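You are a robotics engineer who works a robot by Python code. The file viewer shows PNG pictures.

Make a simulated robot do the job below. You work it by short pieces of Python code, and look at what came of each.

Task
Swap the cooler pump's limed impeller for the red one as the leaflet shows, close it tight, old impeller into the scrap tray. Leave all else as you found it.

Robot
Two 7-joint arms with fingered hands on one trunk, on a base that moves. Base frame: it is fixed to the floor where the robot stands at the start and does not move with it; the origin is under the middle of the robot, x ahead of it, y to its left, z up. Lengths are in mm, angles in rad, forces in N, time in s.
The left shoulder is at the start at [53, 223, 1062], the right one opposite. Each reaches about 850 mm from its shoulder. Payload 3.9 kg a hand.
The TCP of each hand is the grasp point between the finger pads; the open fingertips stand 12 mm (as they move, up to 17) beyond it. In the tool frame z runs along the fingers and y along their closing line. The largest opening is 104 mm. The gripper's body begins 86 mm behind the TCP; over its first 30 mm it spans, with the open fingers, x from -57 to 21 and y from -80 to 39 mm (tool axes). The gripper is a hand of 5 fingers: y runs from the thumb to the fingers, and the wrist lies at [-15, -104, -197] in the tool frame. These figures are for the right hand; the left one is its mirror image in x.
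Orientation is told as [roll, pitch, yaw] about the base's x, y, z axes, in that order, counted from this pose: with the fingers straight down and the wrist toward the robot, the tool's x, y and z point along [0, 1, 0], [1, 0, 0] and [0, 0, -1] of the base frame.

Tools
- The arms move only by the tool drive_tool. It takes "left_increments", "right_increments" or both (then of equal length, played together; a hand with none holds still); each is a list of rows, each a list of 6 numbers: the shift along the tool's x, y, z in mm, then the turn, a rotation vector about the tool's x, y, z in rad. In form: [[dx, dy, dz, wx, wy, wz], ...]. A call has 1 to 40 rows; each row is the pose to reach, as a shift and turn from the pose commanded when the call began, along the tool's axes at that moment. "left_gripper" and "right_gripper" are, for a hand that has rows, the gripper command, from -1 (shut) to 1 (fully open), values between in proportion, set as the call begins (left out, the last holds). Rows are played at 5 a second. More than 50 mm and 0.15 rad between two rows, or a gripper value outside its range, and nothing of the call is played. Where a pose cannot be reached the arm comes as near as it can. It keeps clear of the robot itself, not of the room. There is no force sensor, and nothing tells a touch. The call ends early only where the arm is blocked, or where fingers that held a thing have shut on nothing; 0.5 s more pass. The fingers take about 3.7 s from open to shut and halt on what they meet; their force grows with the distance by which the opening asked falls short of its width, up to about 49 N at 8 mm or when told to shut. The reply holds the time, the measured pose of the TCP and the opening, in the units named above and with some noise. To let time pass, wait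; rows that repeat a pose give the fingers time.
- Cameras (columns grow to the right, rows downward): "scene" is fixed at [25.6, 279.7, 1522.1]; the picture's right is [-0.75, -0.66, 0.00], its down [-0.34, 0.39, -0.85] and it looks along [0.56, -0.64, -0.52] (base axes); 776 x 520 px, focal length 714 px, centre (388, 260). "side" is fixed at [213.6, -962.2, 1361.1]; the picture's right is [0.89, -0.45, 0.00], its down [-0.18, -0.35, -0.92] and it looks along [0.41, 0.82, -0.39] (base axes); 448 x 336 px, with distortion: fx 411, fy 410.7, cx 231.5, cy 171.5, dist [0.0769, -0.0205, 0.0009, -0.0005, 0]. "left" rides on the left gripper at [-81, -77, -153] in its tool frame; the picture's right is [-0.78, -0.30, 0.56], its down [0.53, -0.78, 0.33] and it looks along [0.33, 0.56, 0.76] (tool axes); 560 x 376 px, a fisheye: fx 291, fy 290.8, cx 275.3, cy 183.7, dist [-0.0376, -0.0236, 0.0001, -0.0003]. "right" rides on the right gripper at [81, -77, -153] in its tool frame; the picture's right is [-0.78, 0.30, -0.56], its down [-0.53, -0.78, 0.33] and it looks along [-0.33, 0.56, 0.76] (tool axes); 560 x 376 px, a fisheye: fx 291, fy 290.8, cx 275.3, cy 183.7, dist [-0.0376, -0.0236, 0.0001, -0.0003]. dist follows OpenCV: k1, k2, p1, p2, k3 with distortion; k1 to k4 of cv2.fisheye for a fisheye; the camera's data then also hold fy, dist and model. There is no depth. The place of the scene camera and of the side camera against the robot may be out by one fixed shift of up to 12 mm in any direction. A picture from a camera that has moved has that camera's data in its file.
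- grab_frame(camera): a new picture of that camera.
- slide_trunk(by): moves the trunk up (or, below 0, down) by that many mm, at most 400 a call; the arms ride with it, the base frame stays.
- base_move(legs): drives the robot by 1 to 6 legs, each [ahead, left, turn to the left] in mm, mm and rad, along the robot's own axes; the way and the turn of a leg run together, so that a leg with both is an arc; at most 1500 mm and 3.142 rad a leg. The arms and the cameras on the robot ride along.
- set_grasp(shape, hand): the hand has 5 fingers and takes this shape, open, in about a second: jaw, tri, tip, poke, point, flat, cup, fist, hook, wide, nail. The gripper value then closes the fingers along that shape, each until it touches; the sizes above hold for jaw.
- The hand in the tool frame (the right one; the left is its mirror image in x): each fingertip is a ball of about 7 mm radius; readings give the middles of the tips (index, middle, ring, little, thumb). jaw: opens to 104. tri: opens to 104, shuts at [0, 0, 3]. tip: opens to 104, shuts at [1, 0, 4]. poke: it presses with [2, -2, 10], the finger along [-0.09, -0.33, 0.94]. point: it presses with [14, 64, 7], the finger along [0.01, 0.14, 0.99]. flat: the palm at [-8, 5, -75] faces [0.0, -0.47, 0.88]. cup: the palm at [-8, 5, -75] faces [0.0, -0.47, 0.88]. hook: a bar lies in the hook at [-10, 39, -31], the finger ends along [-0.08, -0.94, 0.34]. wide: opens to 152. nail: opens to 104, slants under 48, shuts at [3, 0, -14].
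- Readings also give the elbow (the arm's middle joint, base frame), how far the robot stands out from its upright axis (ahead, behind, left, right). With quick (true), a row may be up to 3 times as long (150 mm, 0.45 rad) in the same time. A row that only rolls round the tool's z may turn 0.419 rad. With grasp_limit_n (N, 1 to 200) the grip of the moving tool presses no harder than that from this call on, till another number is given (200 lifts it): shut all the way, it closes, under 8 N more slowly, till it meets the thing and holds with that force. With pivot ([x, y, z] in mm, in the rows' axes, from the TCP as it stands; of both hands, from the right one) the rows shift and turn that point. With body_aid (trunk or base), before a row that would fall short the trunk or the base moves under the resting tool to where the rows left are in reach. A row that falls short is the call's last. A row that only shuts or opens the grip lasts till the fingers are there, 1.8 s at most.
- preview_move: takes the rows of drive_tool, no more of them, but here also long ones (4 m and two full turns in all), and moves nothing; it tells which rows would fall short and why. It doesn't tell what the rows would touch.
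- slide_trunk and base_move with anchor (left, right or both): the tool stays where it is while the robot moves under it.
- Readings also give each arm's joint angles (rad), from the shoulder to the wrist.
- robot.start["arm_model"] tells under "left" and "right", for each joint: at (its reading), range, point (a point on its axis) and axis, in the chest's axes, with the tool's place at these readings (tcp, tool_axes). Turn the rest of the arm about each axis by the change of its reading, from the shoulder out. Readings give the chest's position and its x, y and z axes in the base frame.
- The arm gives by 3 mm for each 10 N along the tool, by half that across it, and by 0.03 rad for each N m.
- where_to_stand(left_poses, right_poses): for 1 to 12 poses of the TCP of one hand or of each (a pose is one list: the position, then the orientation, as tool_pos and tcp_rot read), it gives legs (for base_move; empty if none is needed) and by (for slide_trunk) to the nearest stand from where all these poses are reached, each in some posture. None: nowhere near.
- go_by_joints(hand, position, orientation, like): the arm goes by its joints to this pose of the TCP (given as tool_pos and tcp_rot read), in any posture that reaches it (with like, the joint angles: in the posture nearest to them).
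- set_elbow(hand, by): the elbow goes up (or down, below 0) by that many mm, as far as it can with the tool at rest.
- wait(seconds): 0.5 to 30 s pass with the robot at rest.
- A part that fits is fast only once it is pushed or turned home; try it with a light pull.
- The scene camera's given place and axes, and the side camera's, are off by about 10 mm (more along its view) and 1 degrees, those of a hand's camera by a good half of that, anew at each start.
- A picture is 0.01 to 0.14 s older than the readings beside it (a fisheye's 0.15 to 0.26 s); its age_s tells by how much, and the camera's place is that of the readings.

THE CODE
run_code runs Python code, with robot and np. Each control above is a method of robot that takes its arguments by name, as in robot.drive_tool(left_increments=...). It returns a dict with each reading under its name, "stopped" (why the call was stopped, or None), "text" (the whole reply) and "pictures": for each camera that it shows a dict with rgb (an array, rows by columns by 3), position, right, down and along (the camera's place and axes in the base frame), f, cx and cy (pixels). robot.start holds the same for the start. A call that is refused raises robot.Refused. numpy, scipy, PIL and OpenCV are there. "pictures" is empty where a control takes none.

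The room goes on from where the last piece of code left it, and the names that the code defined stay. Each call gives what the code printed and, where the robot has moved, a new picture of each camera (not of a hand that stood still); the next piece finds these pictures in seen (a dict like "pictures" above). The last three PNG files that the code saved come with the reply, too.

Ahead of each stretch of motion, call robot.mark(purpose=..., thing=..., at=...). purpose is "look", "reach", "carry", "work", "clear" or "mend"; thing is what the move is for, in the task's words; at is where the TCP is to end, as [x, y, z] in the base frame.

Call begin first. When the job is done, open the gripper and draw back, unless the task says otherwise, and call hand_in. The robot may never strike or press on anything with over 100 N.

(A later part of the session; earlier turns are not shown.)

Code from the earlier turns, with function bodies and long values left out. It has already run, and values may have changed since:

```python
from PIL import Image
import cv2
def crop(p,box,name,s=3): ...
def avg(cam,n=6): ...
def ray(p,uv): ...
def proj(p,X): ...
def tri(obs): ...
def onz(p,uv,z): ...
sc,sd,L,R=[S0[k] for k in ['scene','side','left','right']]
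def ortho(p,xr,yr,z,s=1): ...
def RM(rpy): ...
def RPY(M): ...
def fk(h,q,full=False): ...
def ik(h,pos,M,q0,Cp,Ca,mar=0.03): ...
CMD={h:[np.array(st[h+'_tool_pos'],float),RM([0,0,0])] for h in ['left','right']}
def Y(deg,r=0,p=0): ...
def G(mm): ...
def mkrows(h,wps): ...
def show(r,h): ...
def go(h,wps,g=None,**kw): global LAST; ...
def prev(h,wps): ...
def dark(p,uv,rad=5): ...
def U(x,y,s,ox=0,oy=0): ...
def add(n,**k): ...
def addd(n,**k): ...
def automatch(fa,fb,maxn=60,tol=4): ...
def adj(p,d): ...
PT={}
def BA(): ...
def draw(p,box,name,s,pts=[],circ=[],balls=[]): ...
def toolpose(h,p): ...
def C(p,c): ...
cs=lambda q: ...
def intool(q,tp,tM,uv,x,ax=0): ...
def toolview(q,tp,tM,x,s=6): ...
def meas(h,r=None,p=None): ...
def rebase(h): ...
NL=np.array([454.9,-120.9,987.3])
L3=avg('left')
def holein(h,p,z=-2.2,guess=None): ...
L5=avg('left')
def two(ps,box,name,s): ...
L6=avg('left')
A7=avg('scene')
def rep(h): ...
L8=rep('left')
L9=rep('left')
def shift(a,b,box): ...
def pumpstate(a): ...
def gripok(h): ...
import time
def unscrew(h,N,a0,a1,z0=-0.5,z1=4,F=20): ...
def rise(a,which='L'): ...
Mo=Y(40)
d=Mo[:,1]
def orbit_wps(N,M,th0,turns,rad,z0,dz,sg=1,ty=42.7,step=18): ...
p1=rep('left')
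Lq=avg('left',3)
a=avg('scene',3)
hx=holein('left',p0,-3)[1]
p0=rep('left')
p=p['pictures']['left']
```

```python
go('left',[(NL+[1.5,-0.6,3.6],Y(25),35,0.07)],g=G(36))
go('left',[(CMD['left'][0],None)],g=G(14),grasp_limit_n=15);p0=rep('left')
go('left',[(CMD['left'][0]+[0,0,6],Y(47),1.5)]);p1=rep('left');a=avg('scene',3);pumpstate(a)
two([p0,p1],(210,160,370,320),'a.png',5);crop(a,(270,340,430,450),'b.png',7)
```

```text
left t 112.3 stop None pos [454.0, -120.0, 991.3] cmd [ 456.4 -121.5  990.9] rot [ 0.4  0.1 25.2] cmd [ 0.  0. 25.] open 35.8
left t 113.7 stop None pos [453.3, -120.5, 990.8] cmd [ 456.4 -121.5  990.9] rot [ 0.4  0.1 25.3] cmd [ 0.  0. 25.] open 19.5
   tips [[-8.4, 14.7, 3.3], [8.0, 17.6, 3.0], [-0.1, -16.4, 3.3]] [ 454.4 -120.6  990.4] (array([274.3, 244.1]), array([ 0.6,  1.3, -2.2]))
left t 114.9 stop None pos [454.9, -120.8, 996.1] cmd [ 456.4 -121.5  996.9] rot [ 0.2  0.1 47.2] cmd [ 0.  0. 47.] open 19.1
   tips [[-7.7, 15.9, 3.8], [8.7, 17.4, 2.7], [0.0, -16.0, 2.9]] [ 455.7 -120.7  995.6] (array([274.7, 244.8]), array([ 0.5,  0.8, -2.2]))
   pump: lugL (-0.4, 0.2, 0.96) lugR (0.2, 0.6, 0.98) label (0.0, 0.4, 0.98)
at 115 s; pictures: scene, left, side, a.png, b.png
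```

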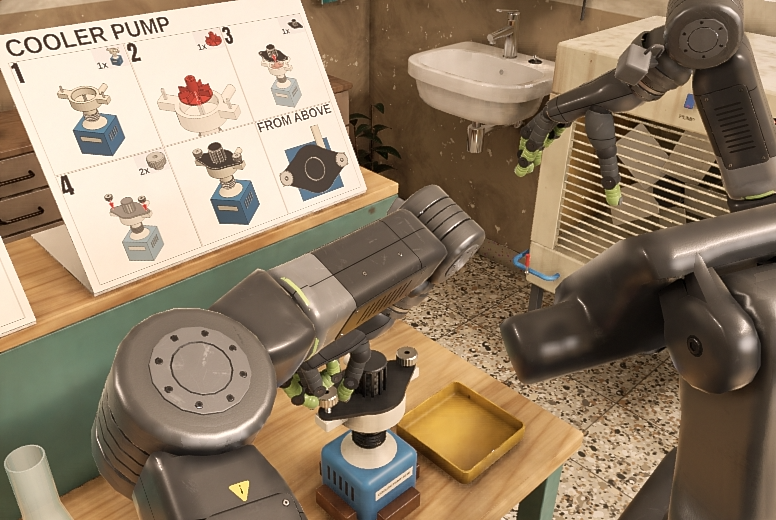

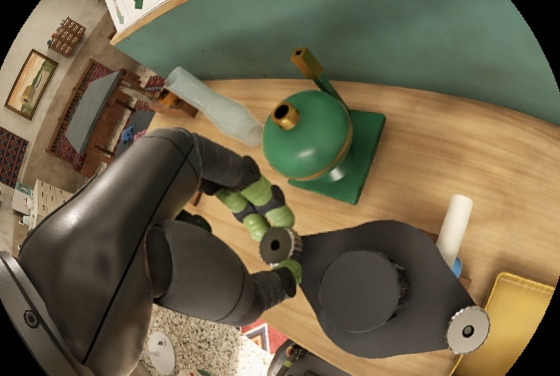

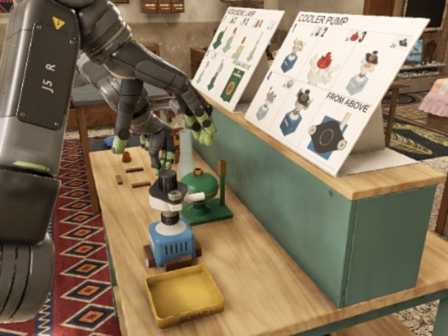

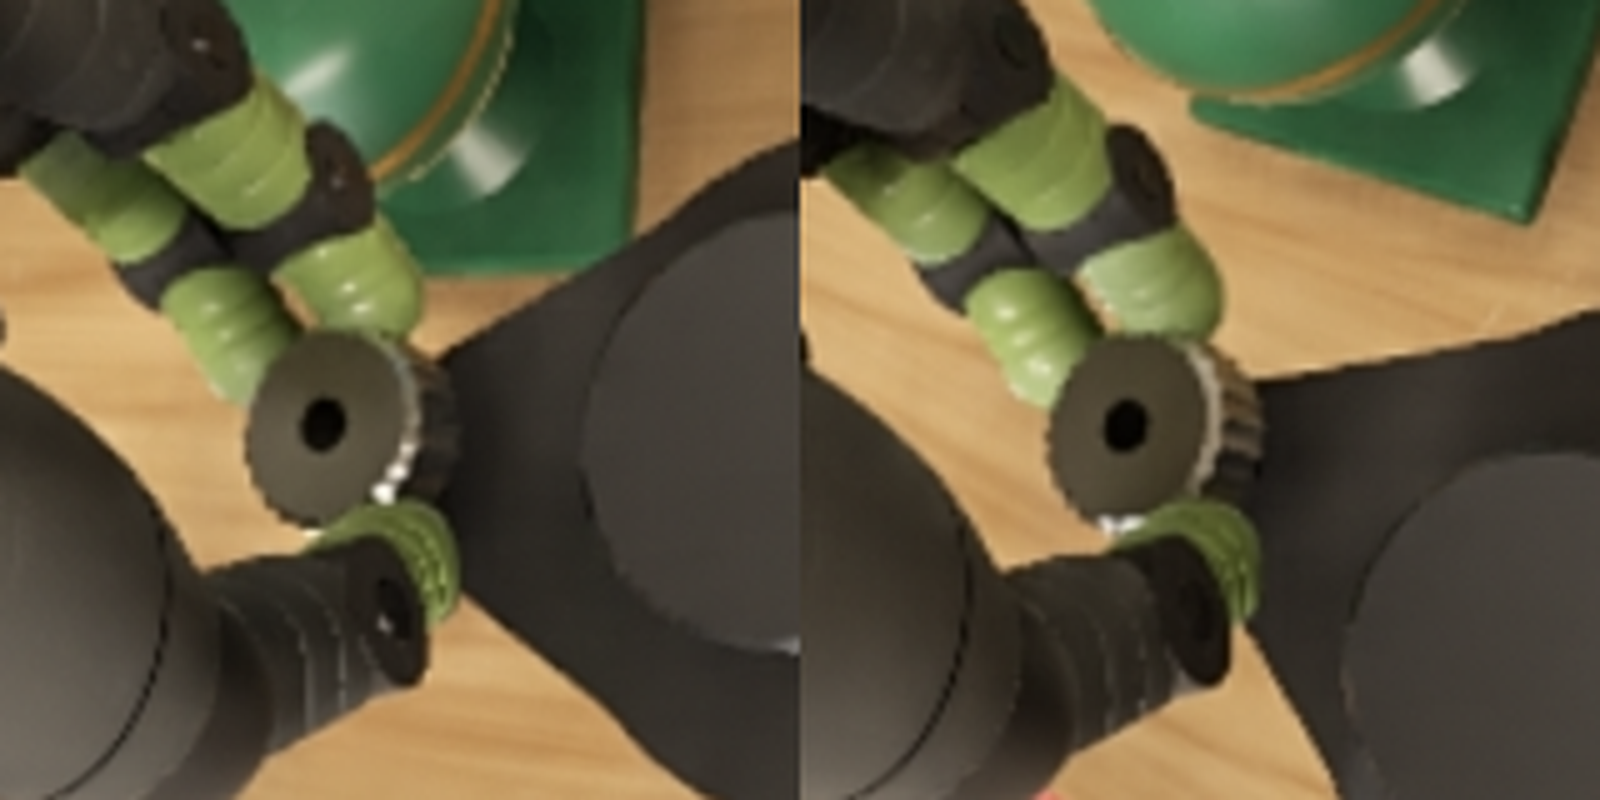

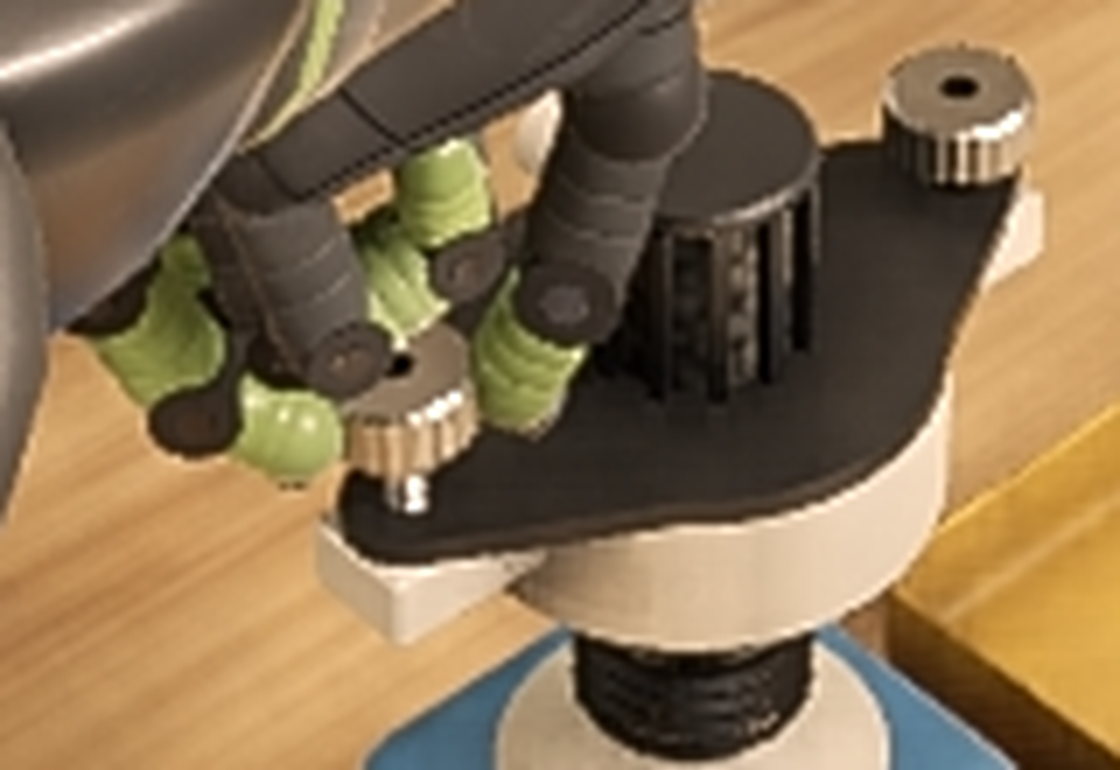

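```python
zs=np.array([v for k,v in PT.items() if k[0]=='_' and 780<v[2]<815]);print(len(zs),np.sort(zs[:,2]).round(0))
robot.mark(purpose='carry',thing='left thumb nut to the bench',at=[420,20,813])
c=CMD['left'][0]
go('left',[(c+[0,0,14],None,5),(c+[-2,6,26],None,12),([425,20,1020],Y(45),30)]);L11=avg('left');A11=avg('scene');B11=avg('side');print(holein('left',L11))
crop(L11,(100,20,300,170),'a.png',7);crop(A11,(300,335,440,450),'b.png',8);crop(B11,(100,110,200,220),'c.png',10)
```

```text
9 [806. 807. 807. 807. 808. 808. 808. 810. 812.]
left t 117.4 stop None pos [424.4, 17.8, 1019.6] cmd [ 425.   20. 1020.] rot [ 0.1  0.5 44.8] cmd [ 0.  0. 45.] open 18.6
(array([273.3, 243.4]), array([ 1.1,  2. , -2.2]))
at 117 s; pictures: scene, left, side, a.png, b.png, c.png
```

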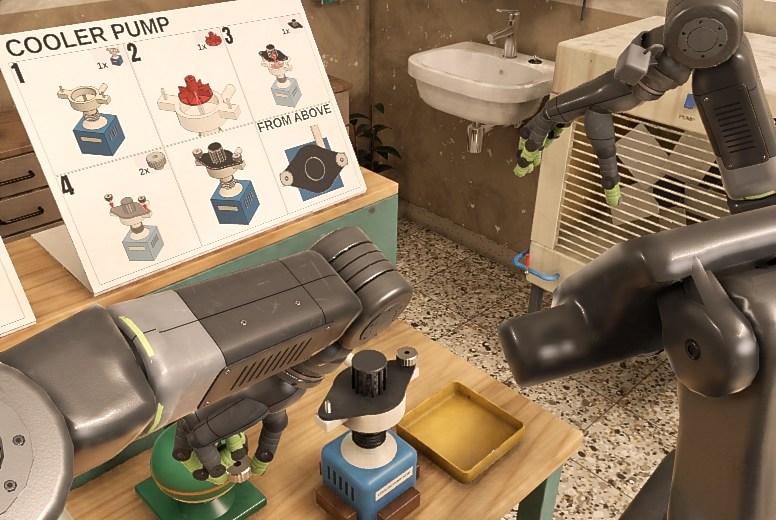

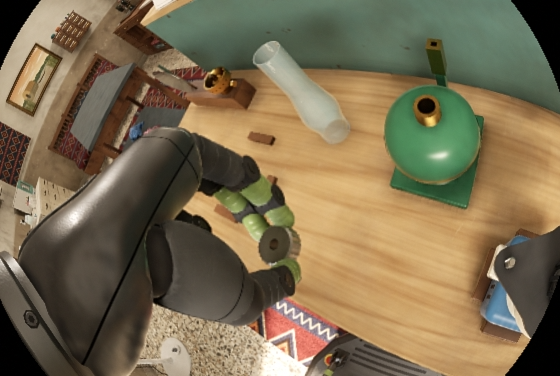

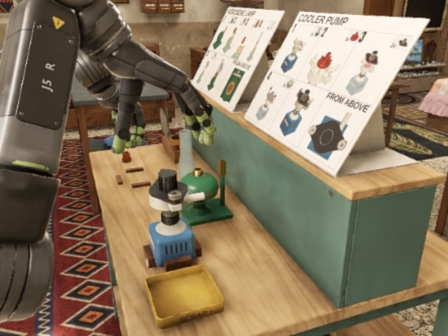

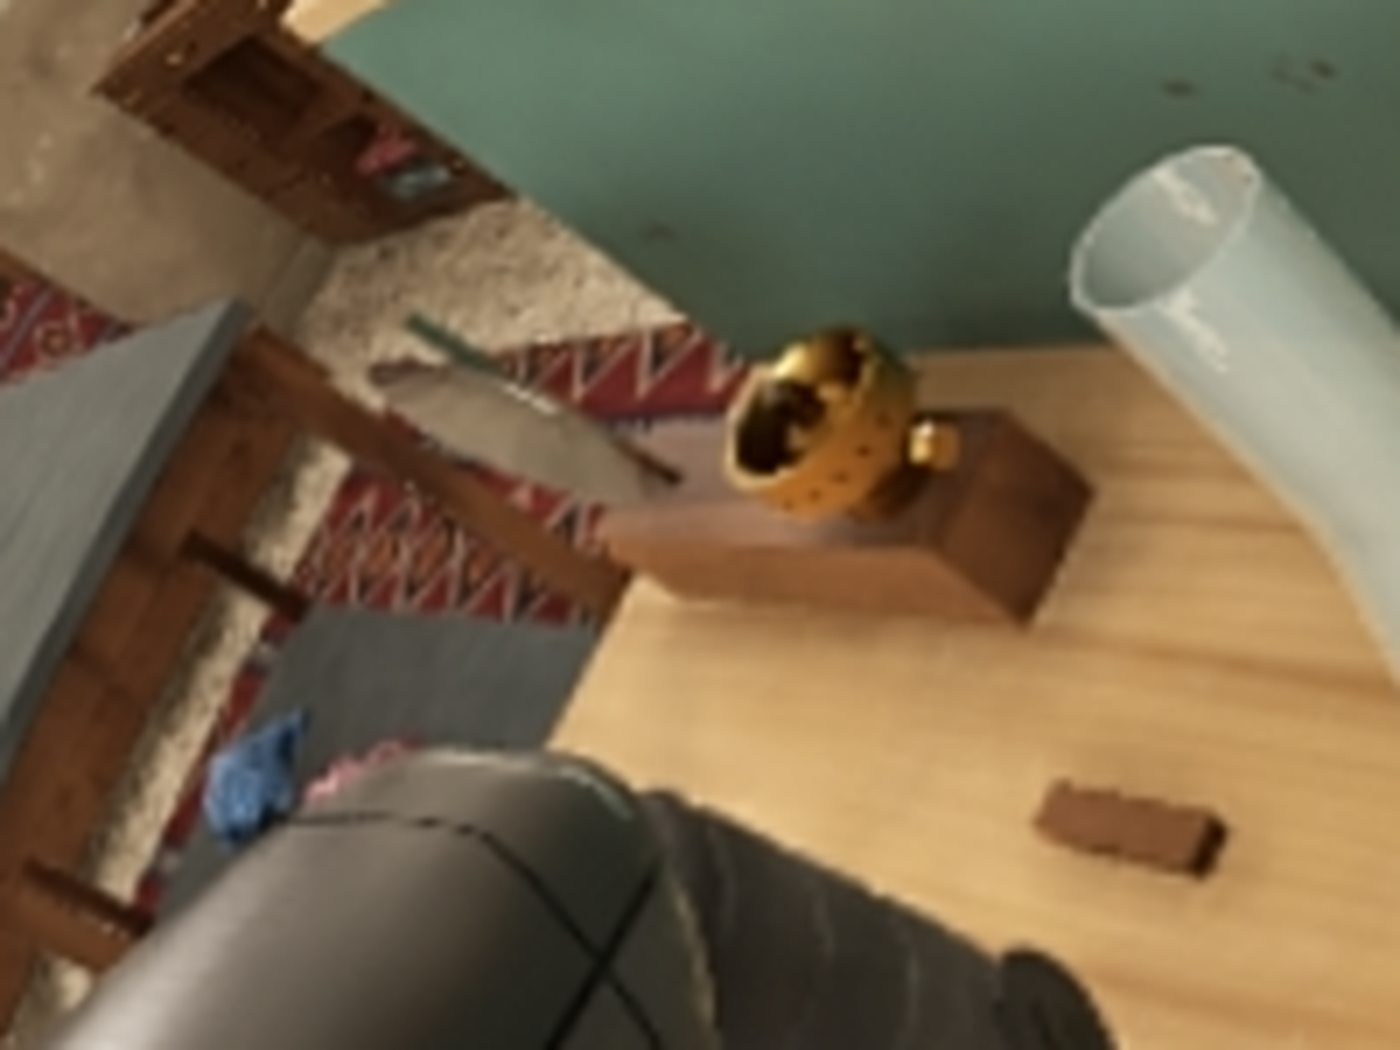

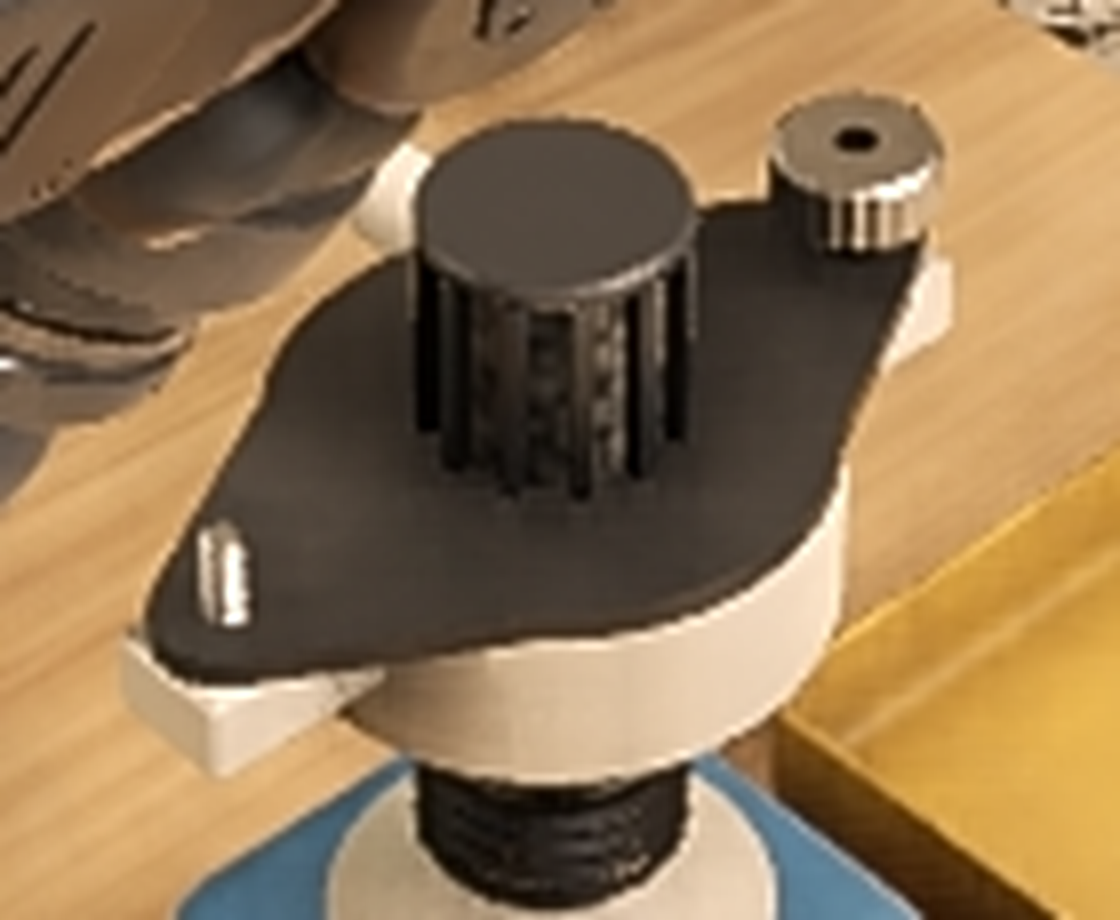

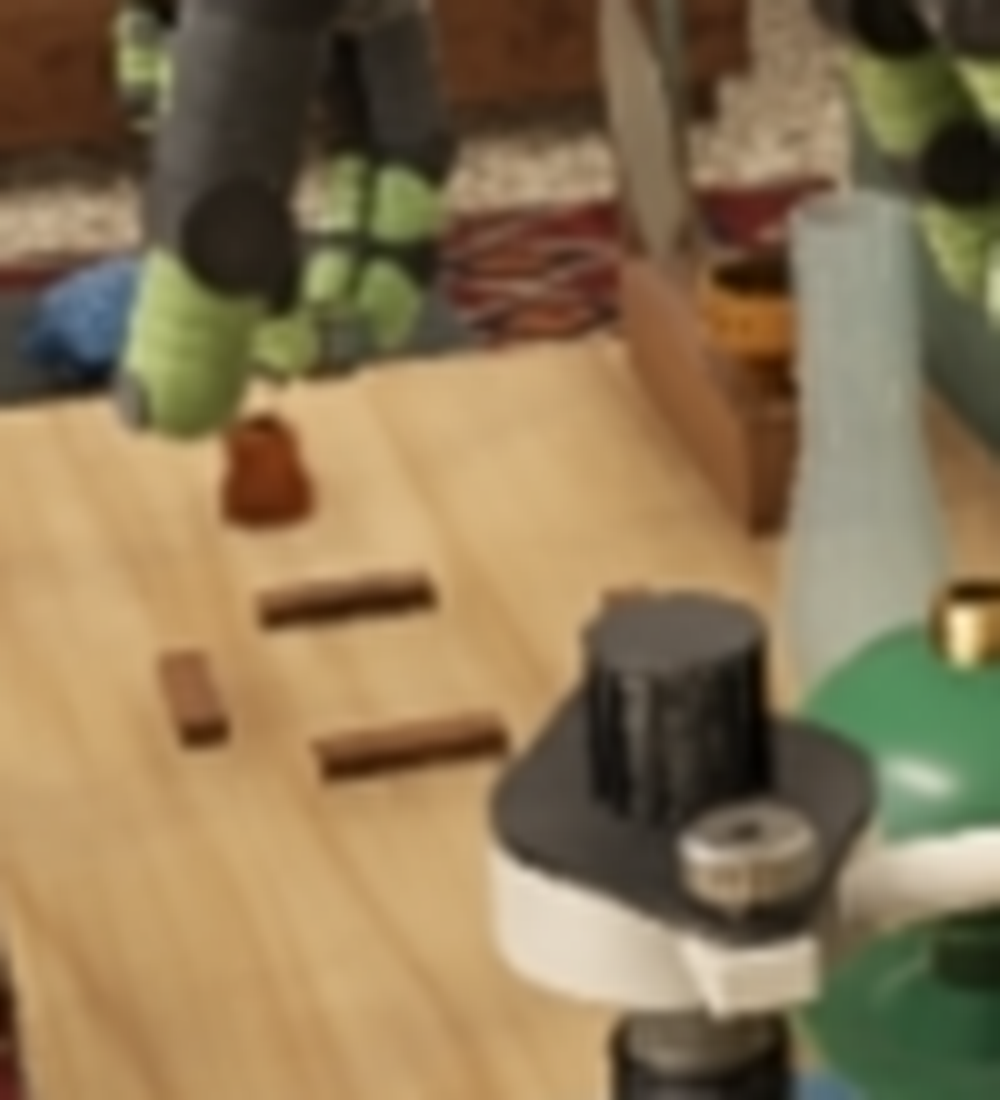

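```python
def pano(ps,az=(180,-180),el=(15,-60),s=4.5):
    A,E=np.meshgrid(np.radians(np.arange(az[0],az[1],-1/s)),np.radians(np.arange(el[0],el[1],-1/s)))
    D=np.stack([np.cos(E)*np.cos(A),np.cos(E)*np.sin(A),np.sin(E)],-1).reshape(-1,3);o=[]
    for p in ps:
        uv=proj(p,p['position']+D*1000).astype(np.float32);uv[D@p['along']<0.3]=-5;uv=uv.reshape(A.shape+(2,))
        o.append(cv2.remap(p['rgb'],uv[...,0],uv[...,1],cv2.INTER_CUBIC))
    return Image.fromarray(np.vstack(o))
pano([L11],(150,50),(10,-50),15).save('a.png')
pano([R],(10,-100),(10,-60),13).save('b.png')
crop(sd,(0,0,448,336),'c.png',3.5)
```

```text
at 117 s; pictures: a.png, b.png, c.png
```

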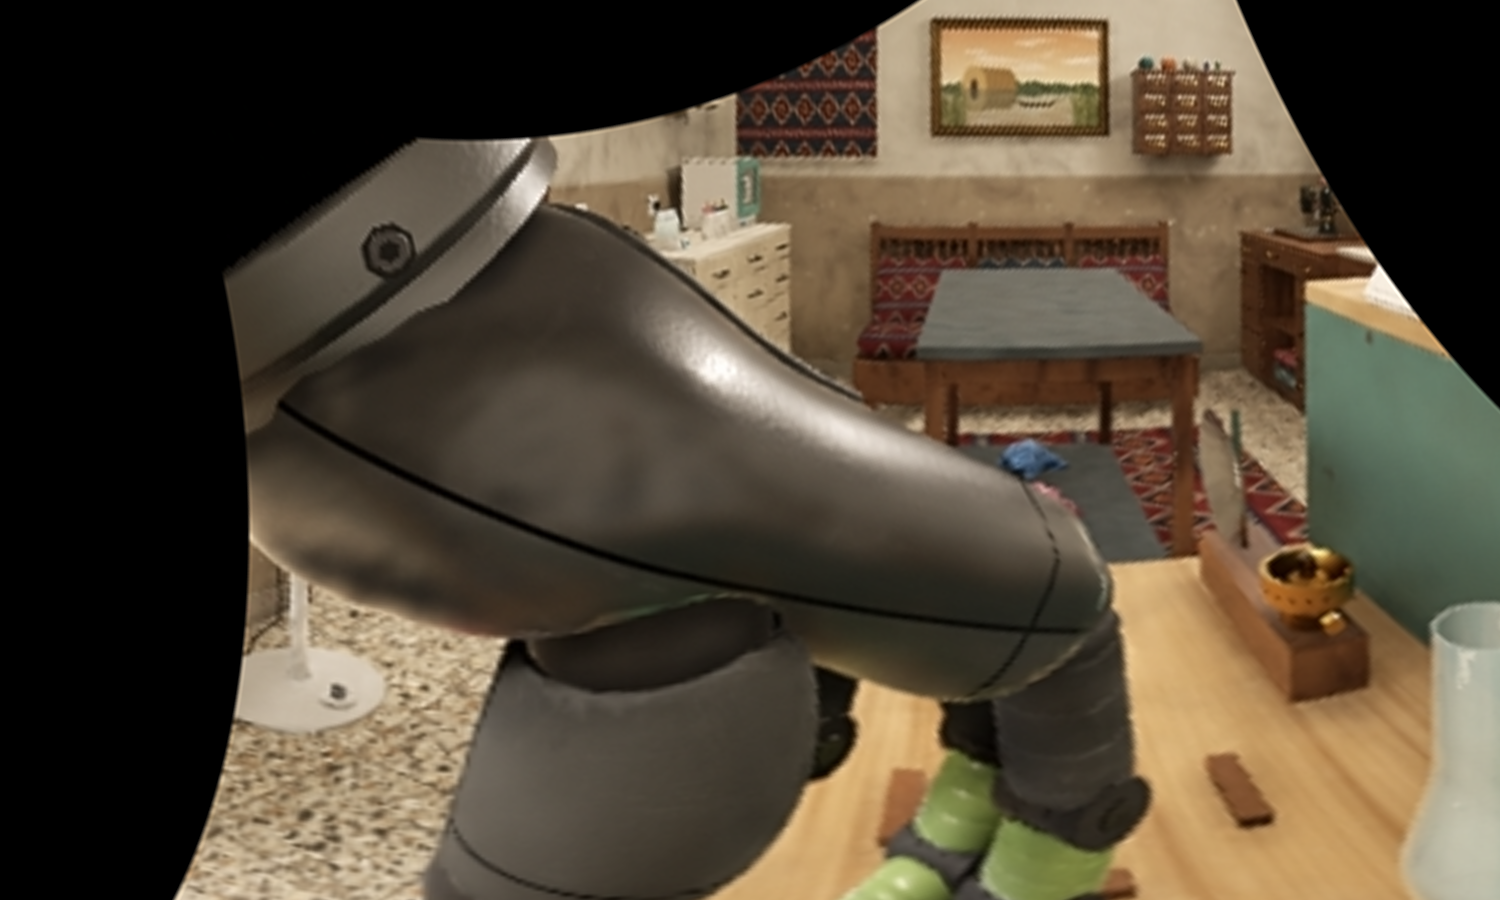

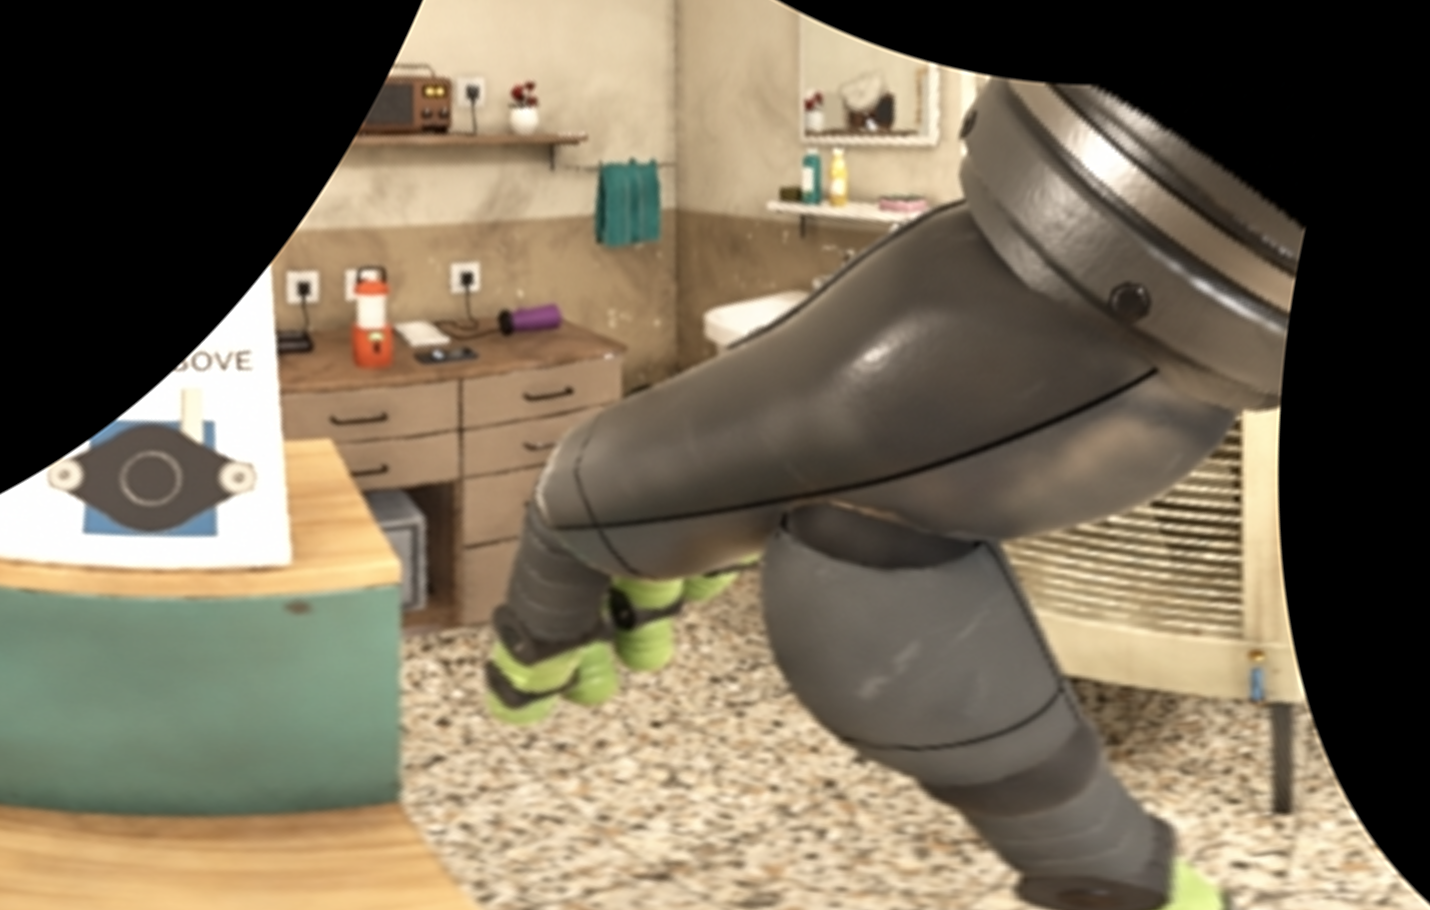

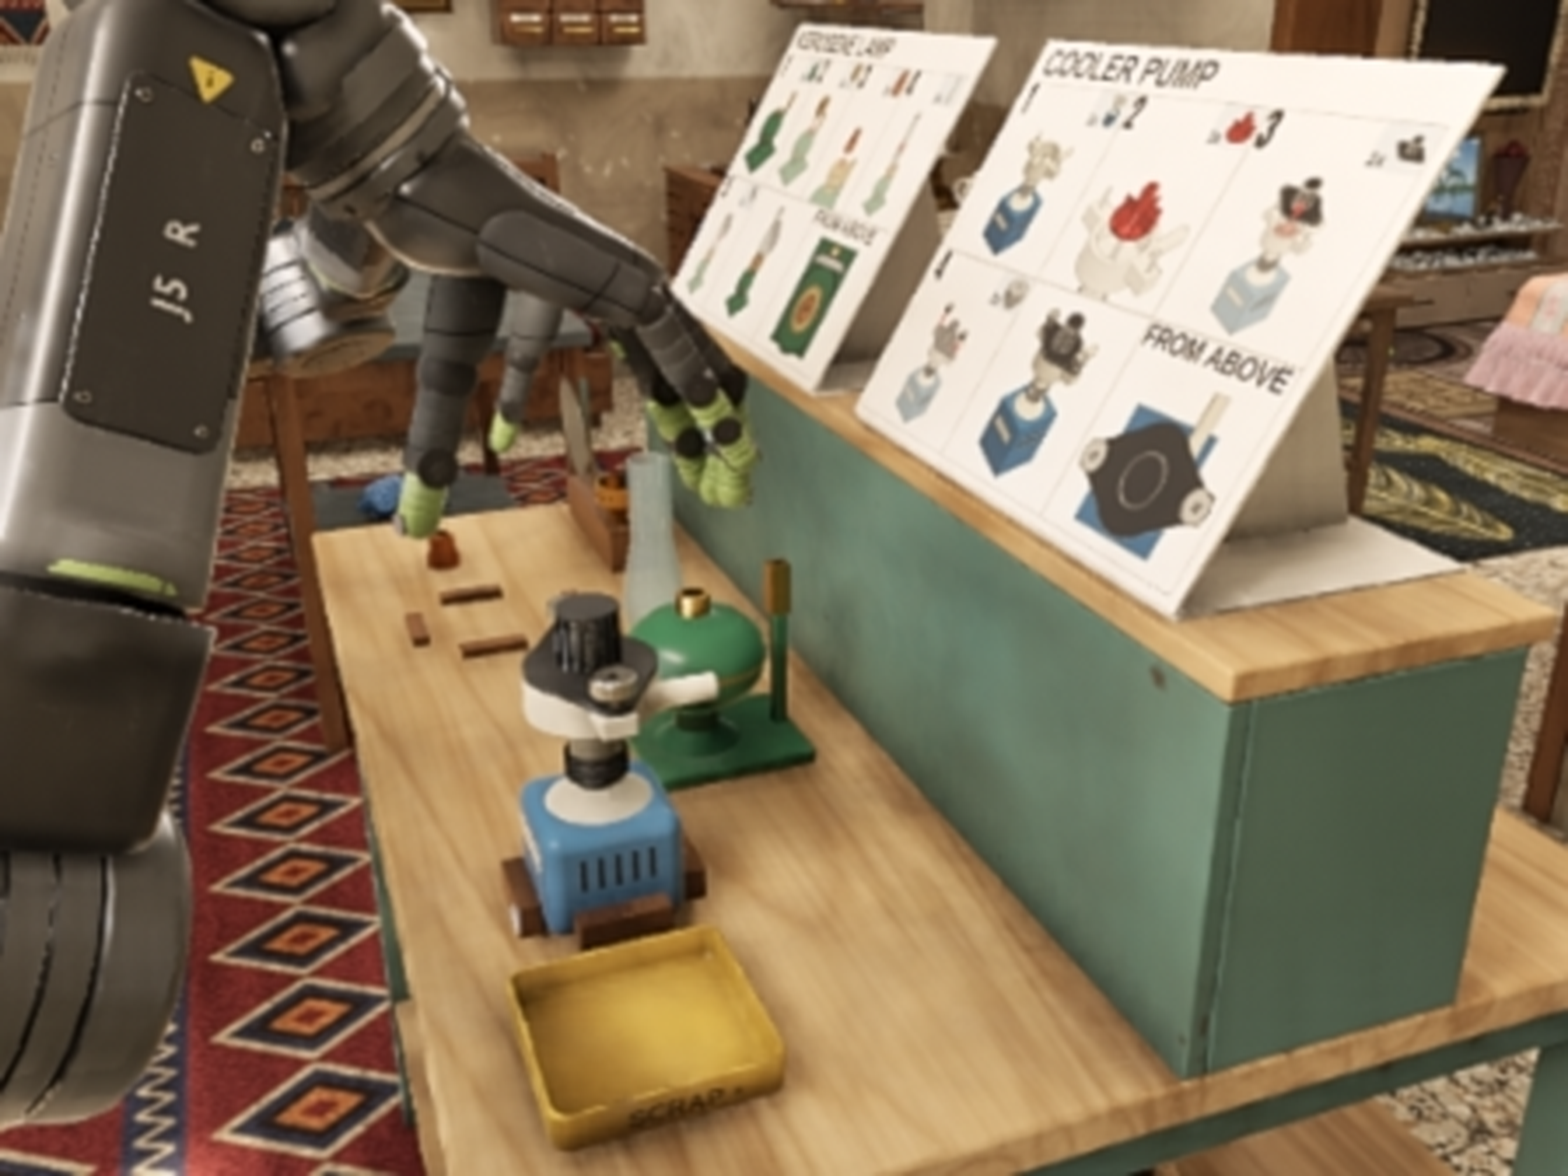

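```python
def sweep(pa,pb,xr,yr,zs,s=1.5):
    o=[]
    for z in zs:
        im=[]
        for p in (pa,pb):
            g=ortho(p,xr,yr,z,s).astype(np.float32).mean(2);g=cv2.GaussianBlur(g,(0,0),1.5)-cv2.GaussianBlur(g,(0,0),10);im.append(g/np.linalg.norm(g))
        o.append((im[0]*im[1]).sum())
    i=int(np.argmax(o));return zs[i],round(float(o[i]),2)
zs=np.arange(785,825,1.)
Lc=lambda p:C(p,'left')
print('L6-L8',sweep(Lc(L6),Lc(L8),(560,660),(-340,-290),zs))
print('L6-L0',sweep(Lc(L6),Lc(L),(570,670),(-340,-110),zs))
print('p0-L0',sweep(Lc(p0),Lc(L),(590,670),(-340,-110),zs))
print('L0-L8',sweep(Lc(L),Lc(L8),(360,480),(-100,-20),zs))
print('L11-L8',sweep(Lc(L11),Lc(L8),(370,480),(-100,-20),zs))
print('L0-R0',sweep(Lc(L),C(R,'right'),(560,660),(-460,-300),zs))
print('L0-sc',sweep(Lc(L),C(sc,'scene'),(510,620),(-200,-110),zs),sweep(Lc(L6),C(A7,'scene'),(550,620),(-190,-110),zs))
print('R0-sc',sweep(C(R,'right'),C(sc,'scene'),(320,560),(-460,-420),zs))
print('R0-L8',sweep(C(R,'right'),Lc(L8),(320,480),(-460,-420),zs),sweep(C(R,'right'),Lc(L6),(570,660),(-340,-230),zs))
Image.fromarray(np.vstack([ortho(p,(280,720),(-520,250),803,1.3) for p in [Lc(L8),Lc(L11),C(A7,'scene')]])).save('a.png')
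```

```text
L6-L8 (np.float64(824.0), 0.05)
L6-L0 (np.float64(798.0), 0.83)
p0-L0 (np.float64(816.0), 0.77)
L0-L8 (np.float64(809.0), 0.78)
L11-L8 (np.float64(812.0), 0.97)
L0-R0 (np.float64(799.0), 0.89)
L0-sc (np.float64(801.0), 0.35) (np.float64(805.0), 0.69)
R0-sc (np.float64(804.0), 0.76)
R0-L8 (np.float64(802.0), 0.58) (np.float64(808.0), 0.92)
at 117 s; pictures: a.png
```

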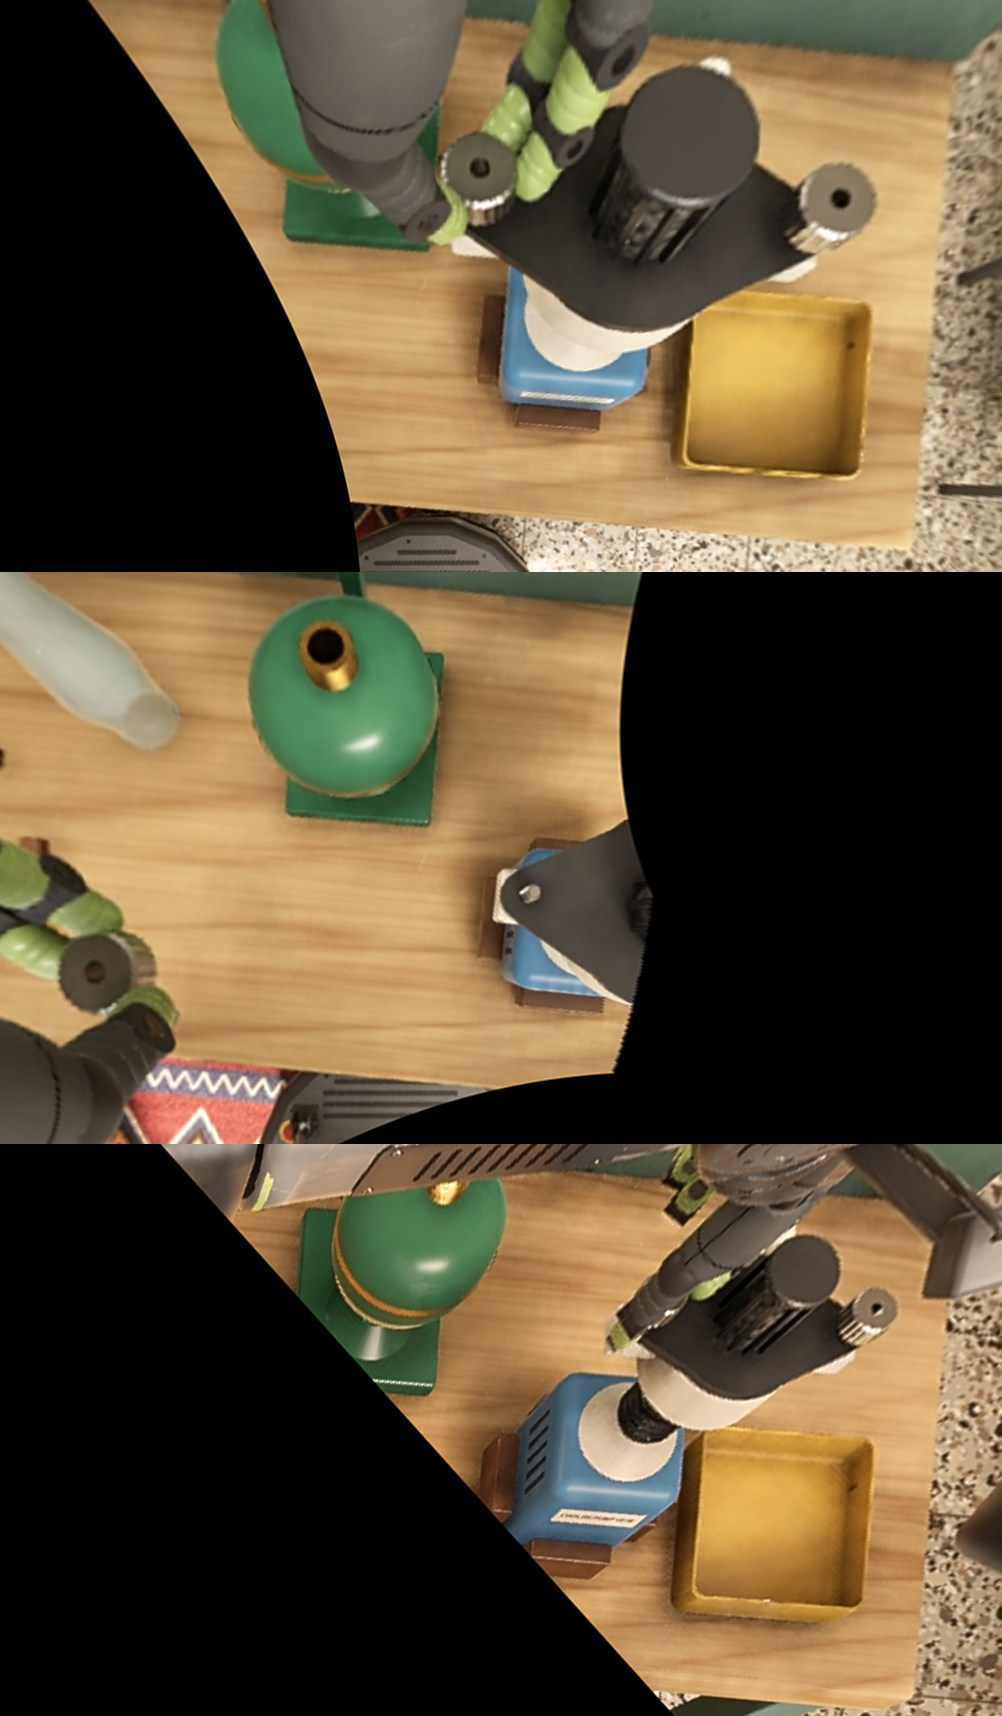

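```python
w=[([422,25,980],Y(5),30),([420,25,860],Y(0),40),([420,25,838],Y(0),11),([420,25,836],Y(0),1)]
prev('left',w)
r=go('left',w);L12=avg('left');print(holein('left',L12),meas('left')[0],r['trunk travel left (down, up)'],r['chest position'])
for nm,p in [('L8',L8),('L11',L11),('L0',L),('L3',L3)]: print(nm,sweep(Lc(L12),Lc(p),(370,490),(-100,-20),zs))
crop(avg('side'),(100,150,200,250),'c.png',9)
```

```text
every row is in reach
left fingertips at the last pose, as now bent (base frame): [[433.0, 17.0, 832.0], [434.0, 35.0, 832.0], [413.0, 51.0, 902.0], [412.0, 63.0, 907.0], [401.0, 26.0, 834.0]]
left t 120.2 stop None pos [415.9, 24.4, 835.9] cmd [420.  25. 836.] rot [-0.2  0.2  0.1] cmd [0. 0. 0.] open 18.9
(array([274. , 243.5]), array([ 0.6,  1.8, -2.2])) [417.24227644  25.16627504 835.25889121] [-185.0, 206.0] [11.7, -20.8, 1070.7]
L8 (np.float64(798.0), 0.97)
L11 (np.float64(806.0), 0.88)
L0 (np.float64(803.0), 0.71)
L3 (np.float64(797.0), 0.97)
at 120 s; pictures: scene, left, side, c.png
```

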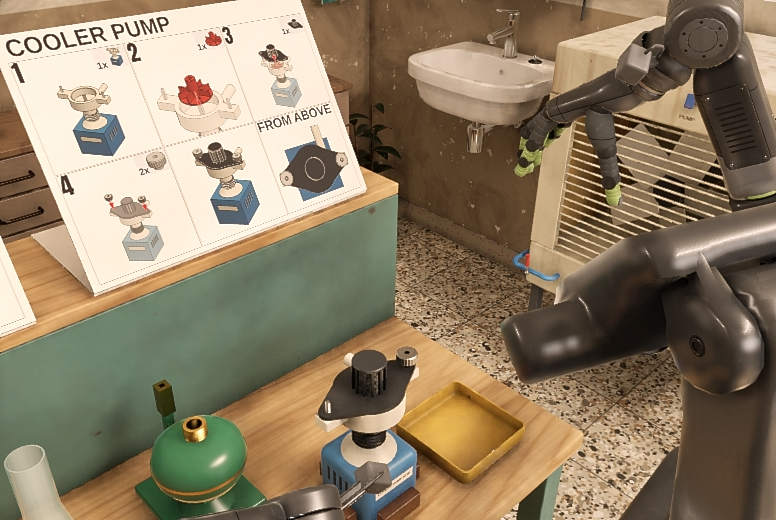

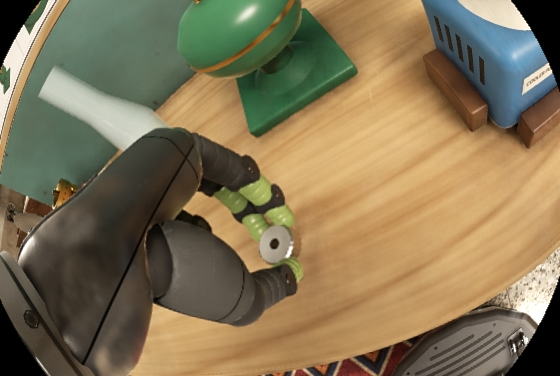

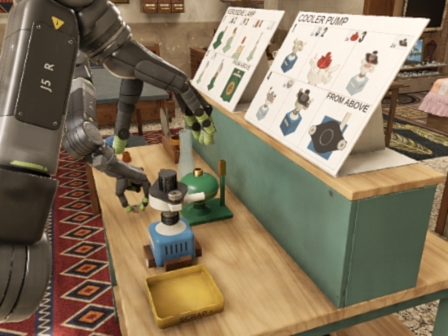

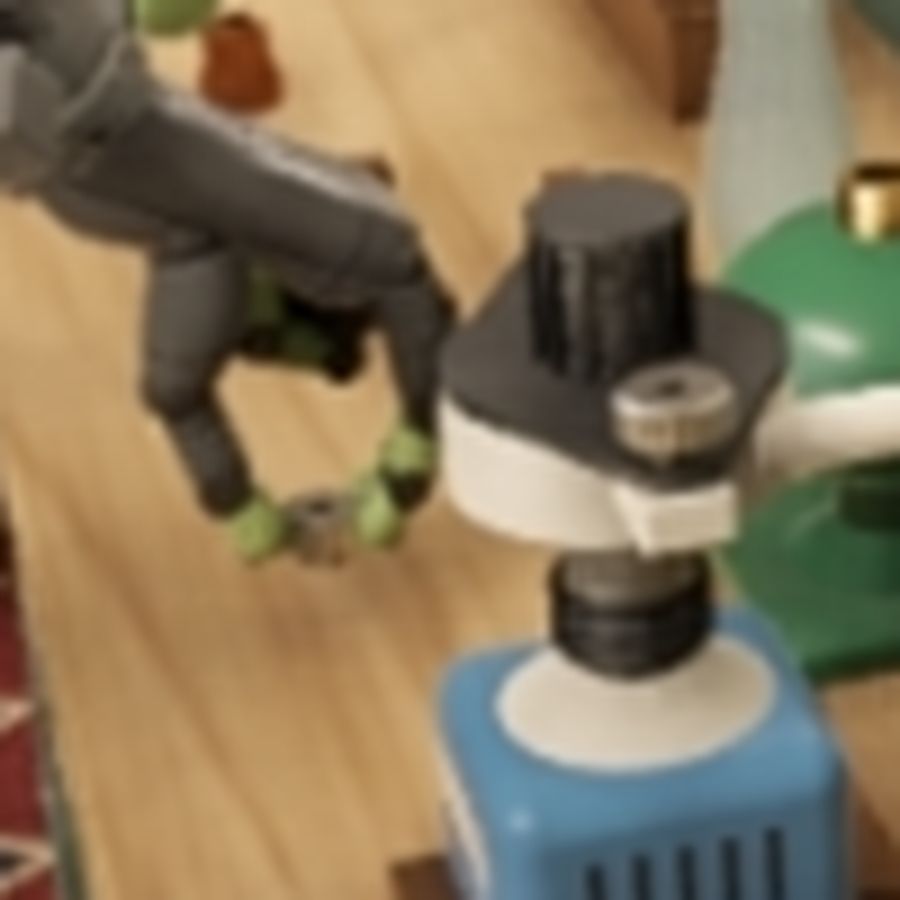

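```python
for z in [818,815.5,813,810.5,808]:
    go('left',[([420,25,z],None,6)]);p=rep('left');lag=meas('left',p=p)[0][2]-z;print('lag',lag)
    if lag>0.9 or holein('left',p)[0][0]<272.7:break
crop(p,(210,160,370,320),'a.png',5);crop(avg('side'),(100,170,180,240),'c.png',10)
```

```text
left t 121.2 stop None pos [416.5, 24.9, 817.2] cmd [420.  25. 818.] rot [-0.2  0.2  0.1] cmd [0. 0. 0.] open 18.8
   tips [[-8.9, 15.9, 3.9], [7.6, 16.9, 4.1], [-0.8, -15.9, 2.1]] [418.   24.9 817.2] (array([273.6, 244.1]), array([ 1.1,  1.6, -2.2]))
lag -0.8072391958246499
left t 121.8 stop None pos [416.6, 25.7, 816.6] cmd [420.   25.  815.5] rot [-0.2  0.2  0.1] cmd [0. 0. 0.] open 18.8
   tips [[-8.9, 15.9, 3.9], [9.0, 17.1, 3.0], [-0.8, -15.9, 2.1]] [417.1  26.2 815.2] (array([273.5, 244.1]), array([ 1.1,  1.6, -2.2]))
lag -0.28387504733336755
left t 122.3 stop None pos [418.0, 25.8, 814.8] cmd [420.  25. 813.] rot [-0.2  0.1  0.1] cmd [0. 0. 0.] open 19.2
   tips [[-9.6, 15.0, 4.2], [9.0, 16.0, 3.0], [-0.8, -15.9, 2.1]] [418.1  25.7 814.5] (array([273.5, 244.1]), array([ 1.1,  1.6, -2.2]))
lag 1.4994879708439157
at 122 s; pictures: scene, left, side, a.png, c.png
```

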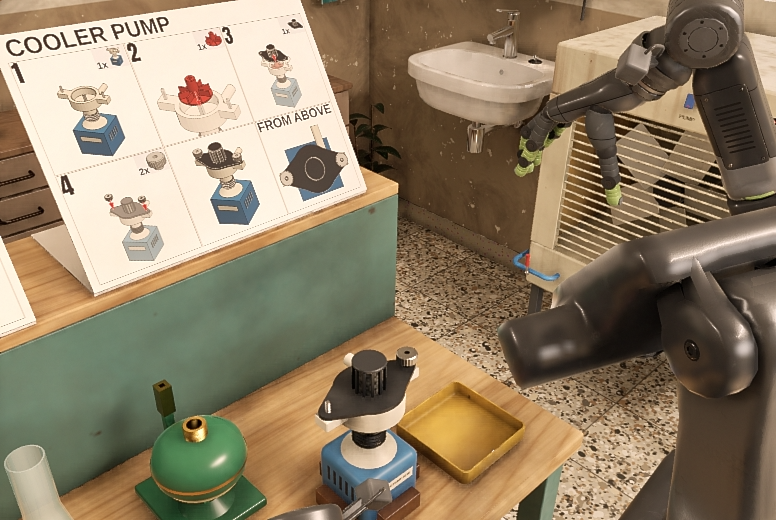

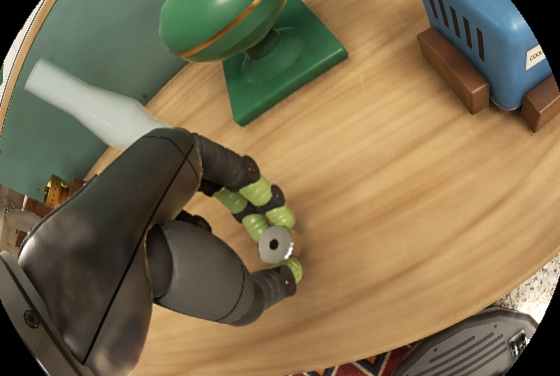

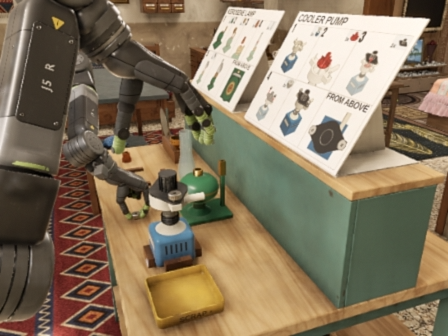

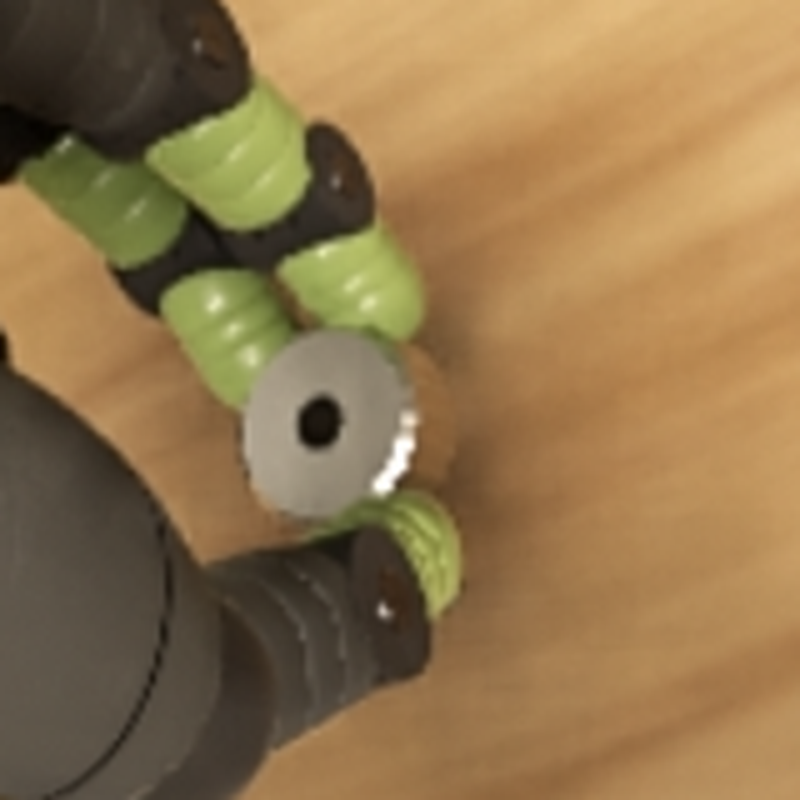

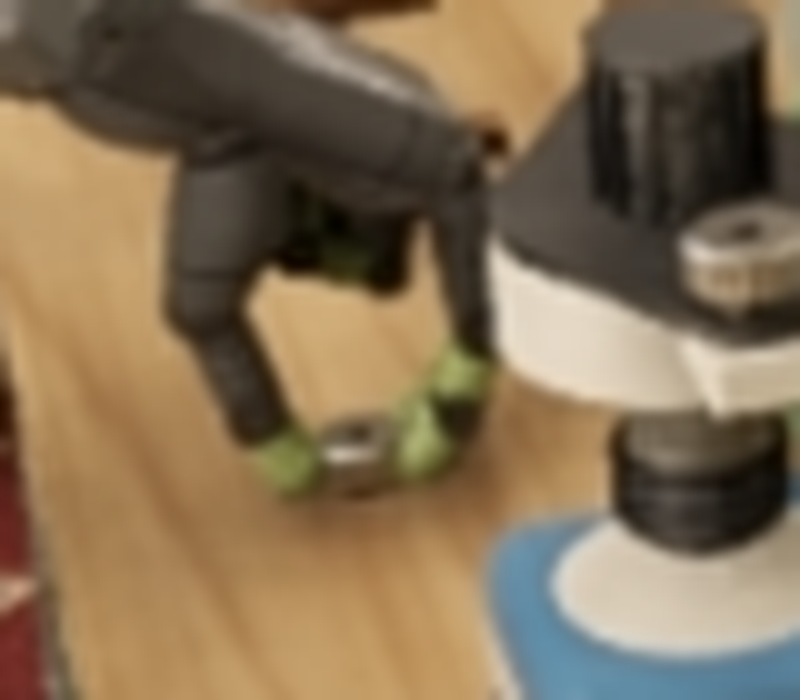

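```python
go('left',[([420,25,811],None,1)]);p=rep('left');lag=meas('left',p=p)[0][2]-811;print('lag',lag)
if lag>2:
    robot.mark(purpose='clear',thing='left thumb nut',at=[420,25,850])
    go('left',[([420,25,813.5],None,1)],g=G(40));go('left',[([420,25,813.5],None)]);L13=rep('left');NUTL_TAB=meas('left',p=L13)[0]
    two([p,L13],(210,160,370,320),'a.png',5)
```

```text
left t 122.9 stop None pos [418.3, 25.9, 814.3] cmd [420.  25. 811.] rot [-0.2 -0.1  0.1] cmd [0. 0. 0.] open 19.3
   tips [[-8.6, 15.3, 3.5], [9.0, 16.0, 3.0], [-0.6, -16.2, 2.8]] [418.4  25.  813.4] (array([272.9, 244.8]), array([ 1.7,  1.4, -2.2]))
lag 2.3606472923404453
left t 124.9 stop None pos [416.4, 25.9, 813.1] cmd [420.   25.  813.5] rot [-0.2  0.2  0. ] cmd [0. 0. 0.] open 41.0
left t 125.2 stop None pos [416.5, 25.9, 813.2] cmd [420.   25.  813.5] rot [-0.2  0.2  0. ] cmd [0. 0. 0.] open 41.0
   tips [[-8.4, 27.1, 3.5], [9.2, 27.1, 2.8], [-0.3, -27.9, 3.1]] [417.3  25.7 812.9] (array([271.8, 243.2]), array([ 2. ,  2.7, -2.2]))
at 125 s; pictures: scene, left, side, a.png
```

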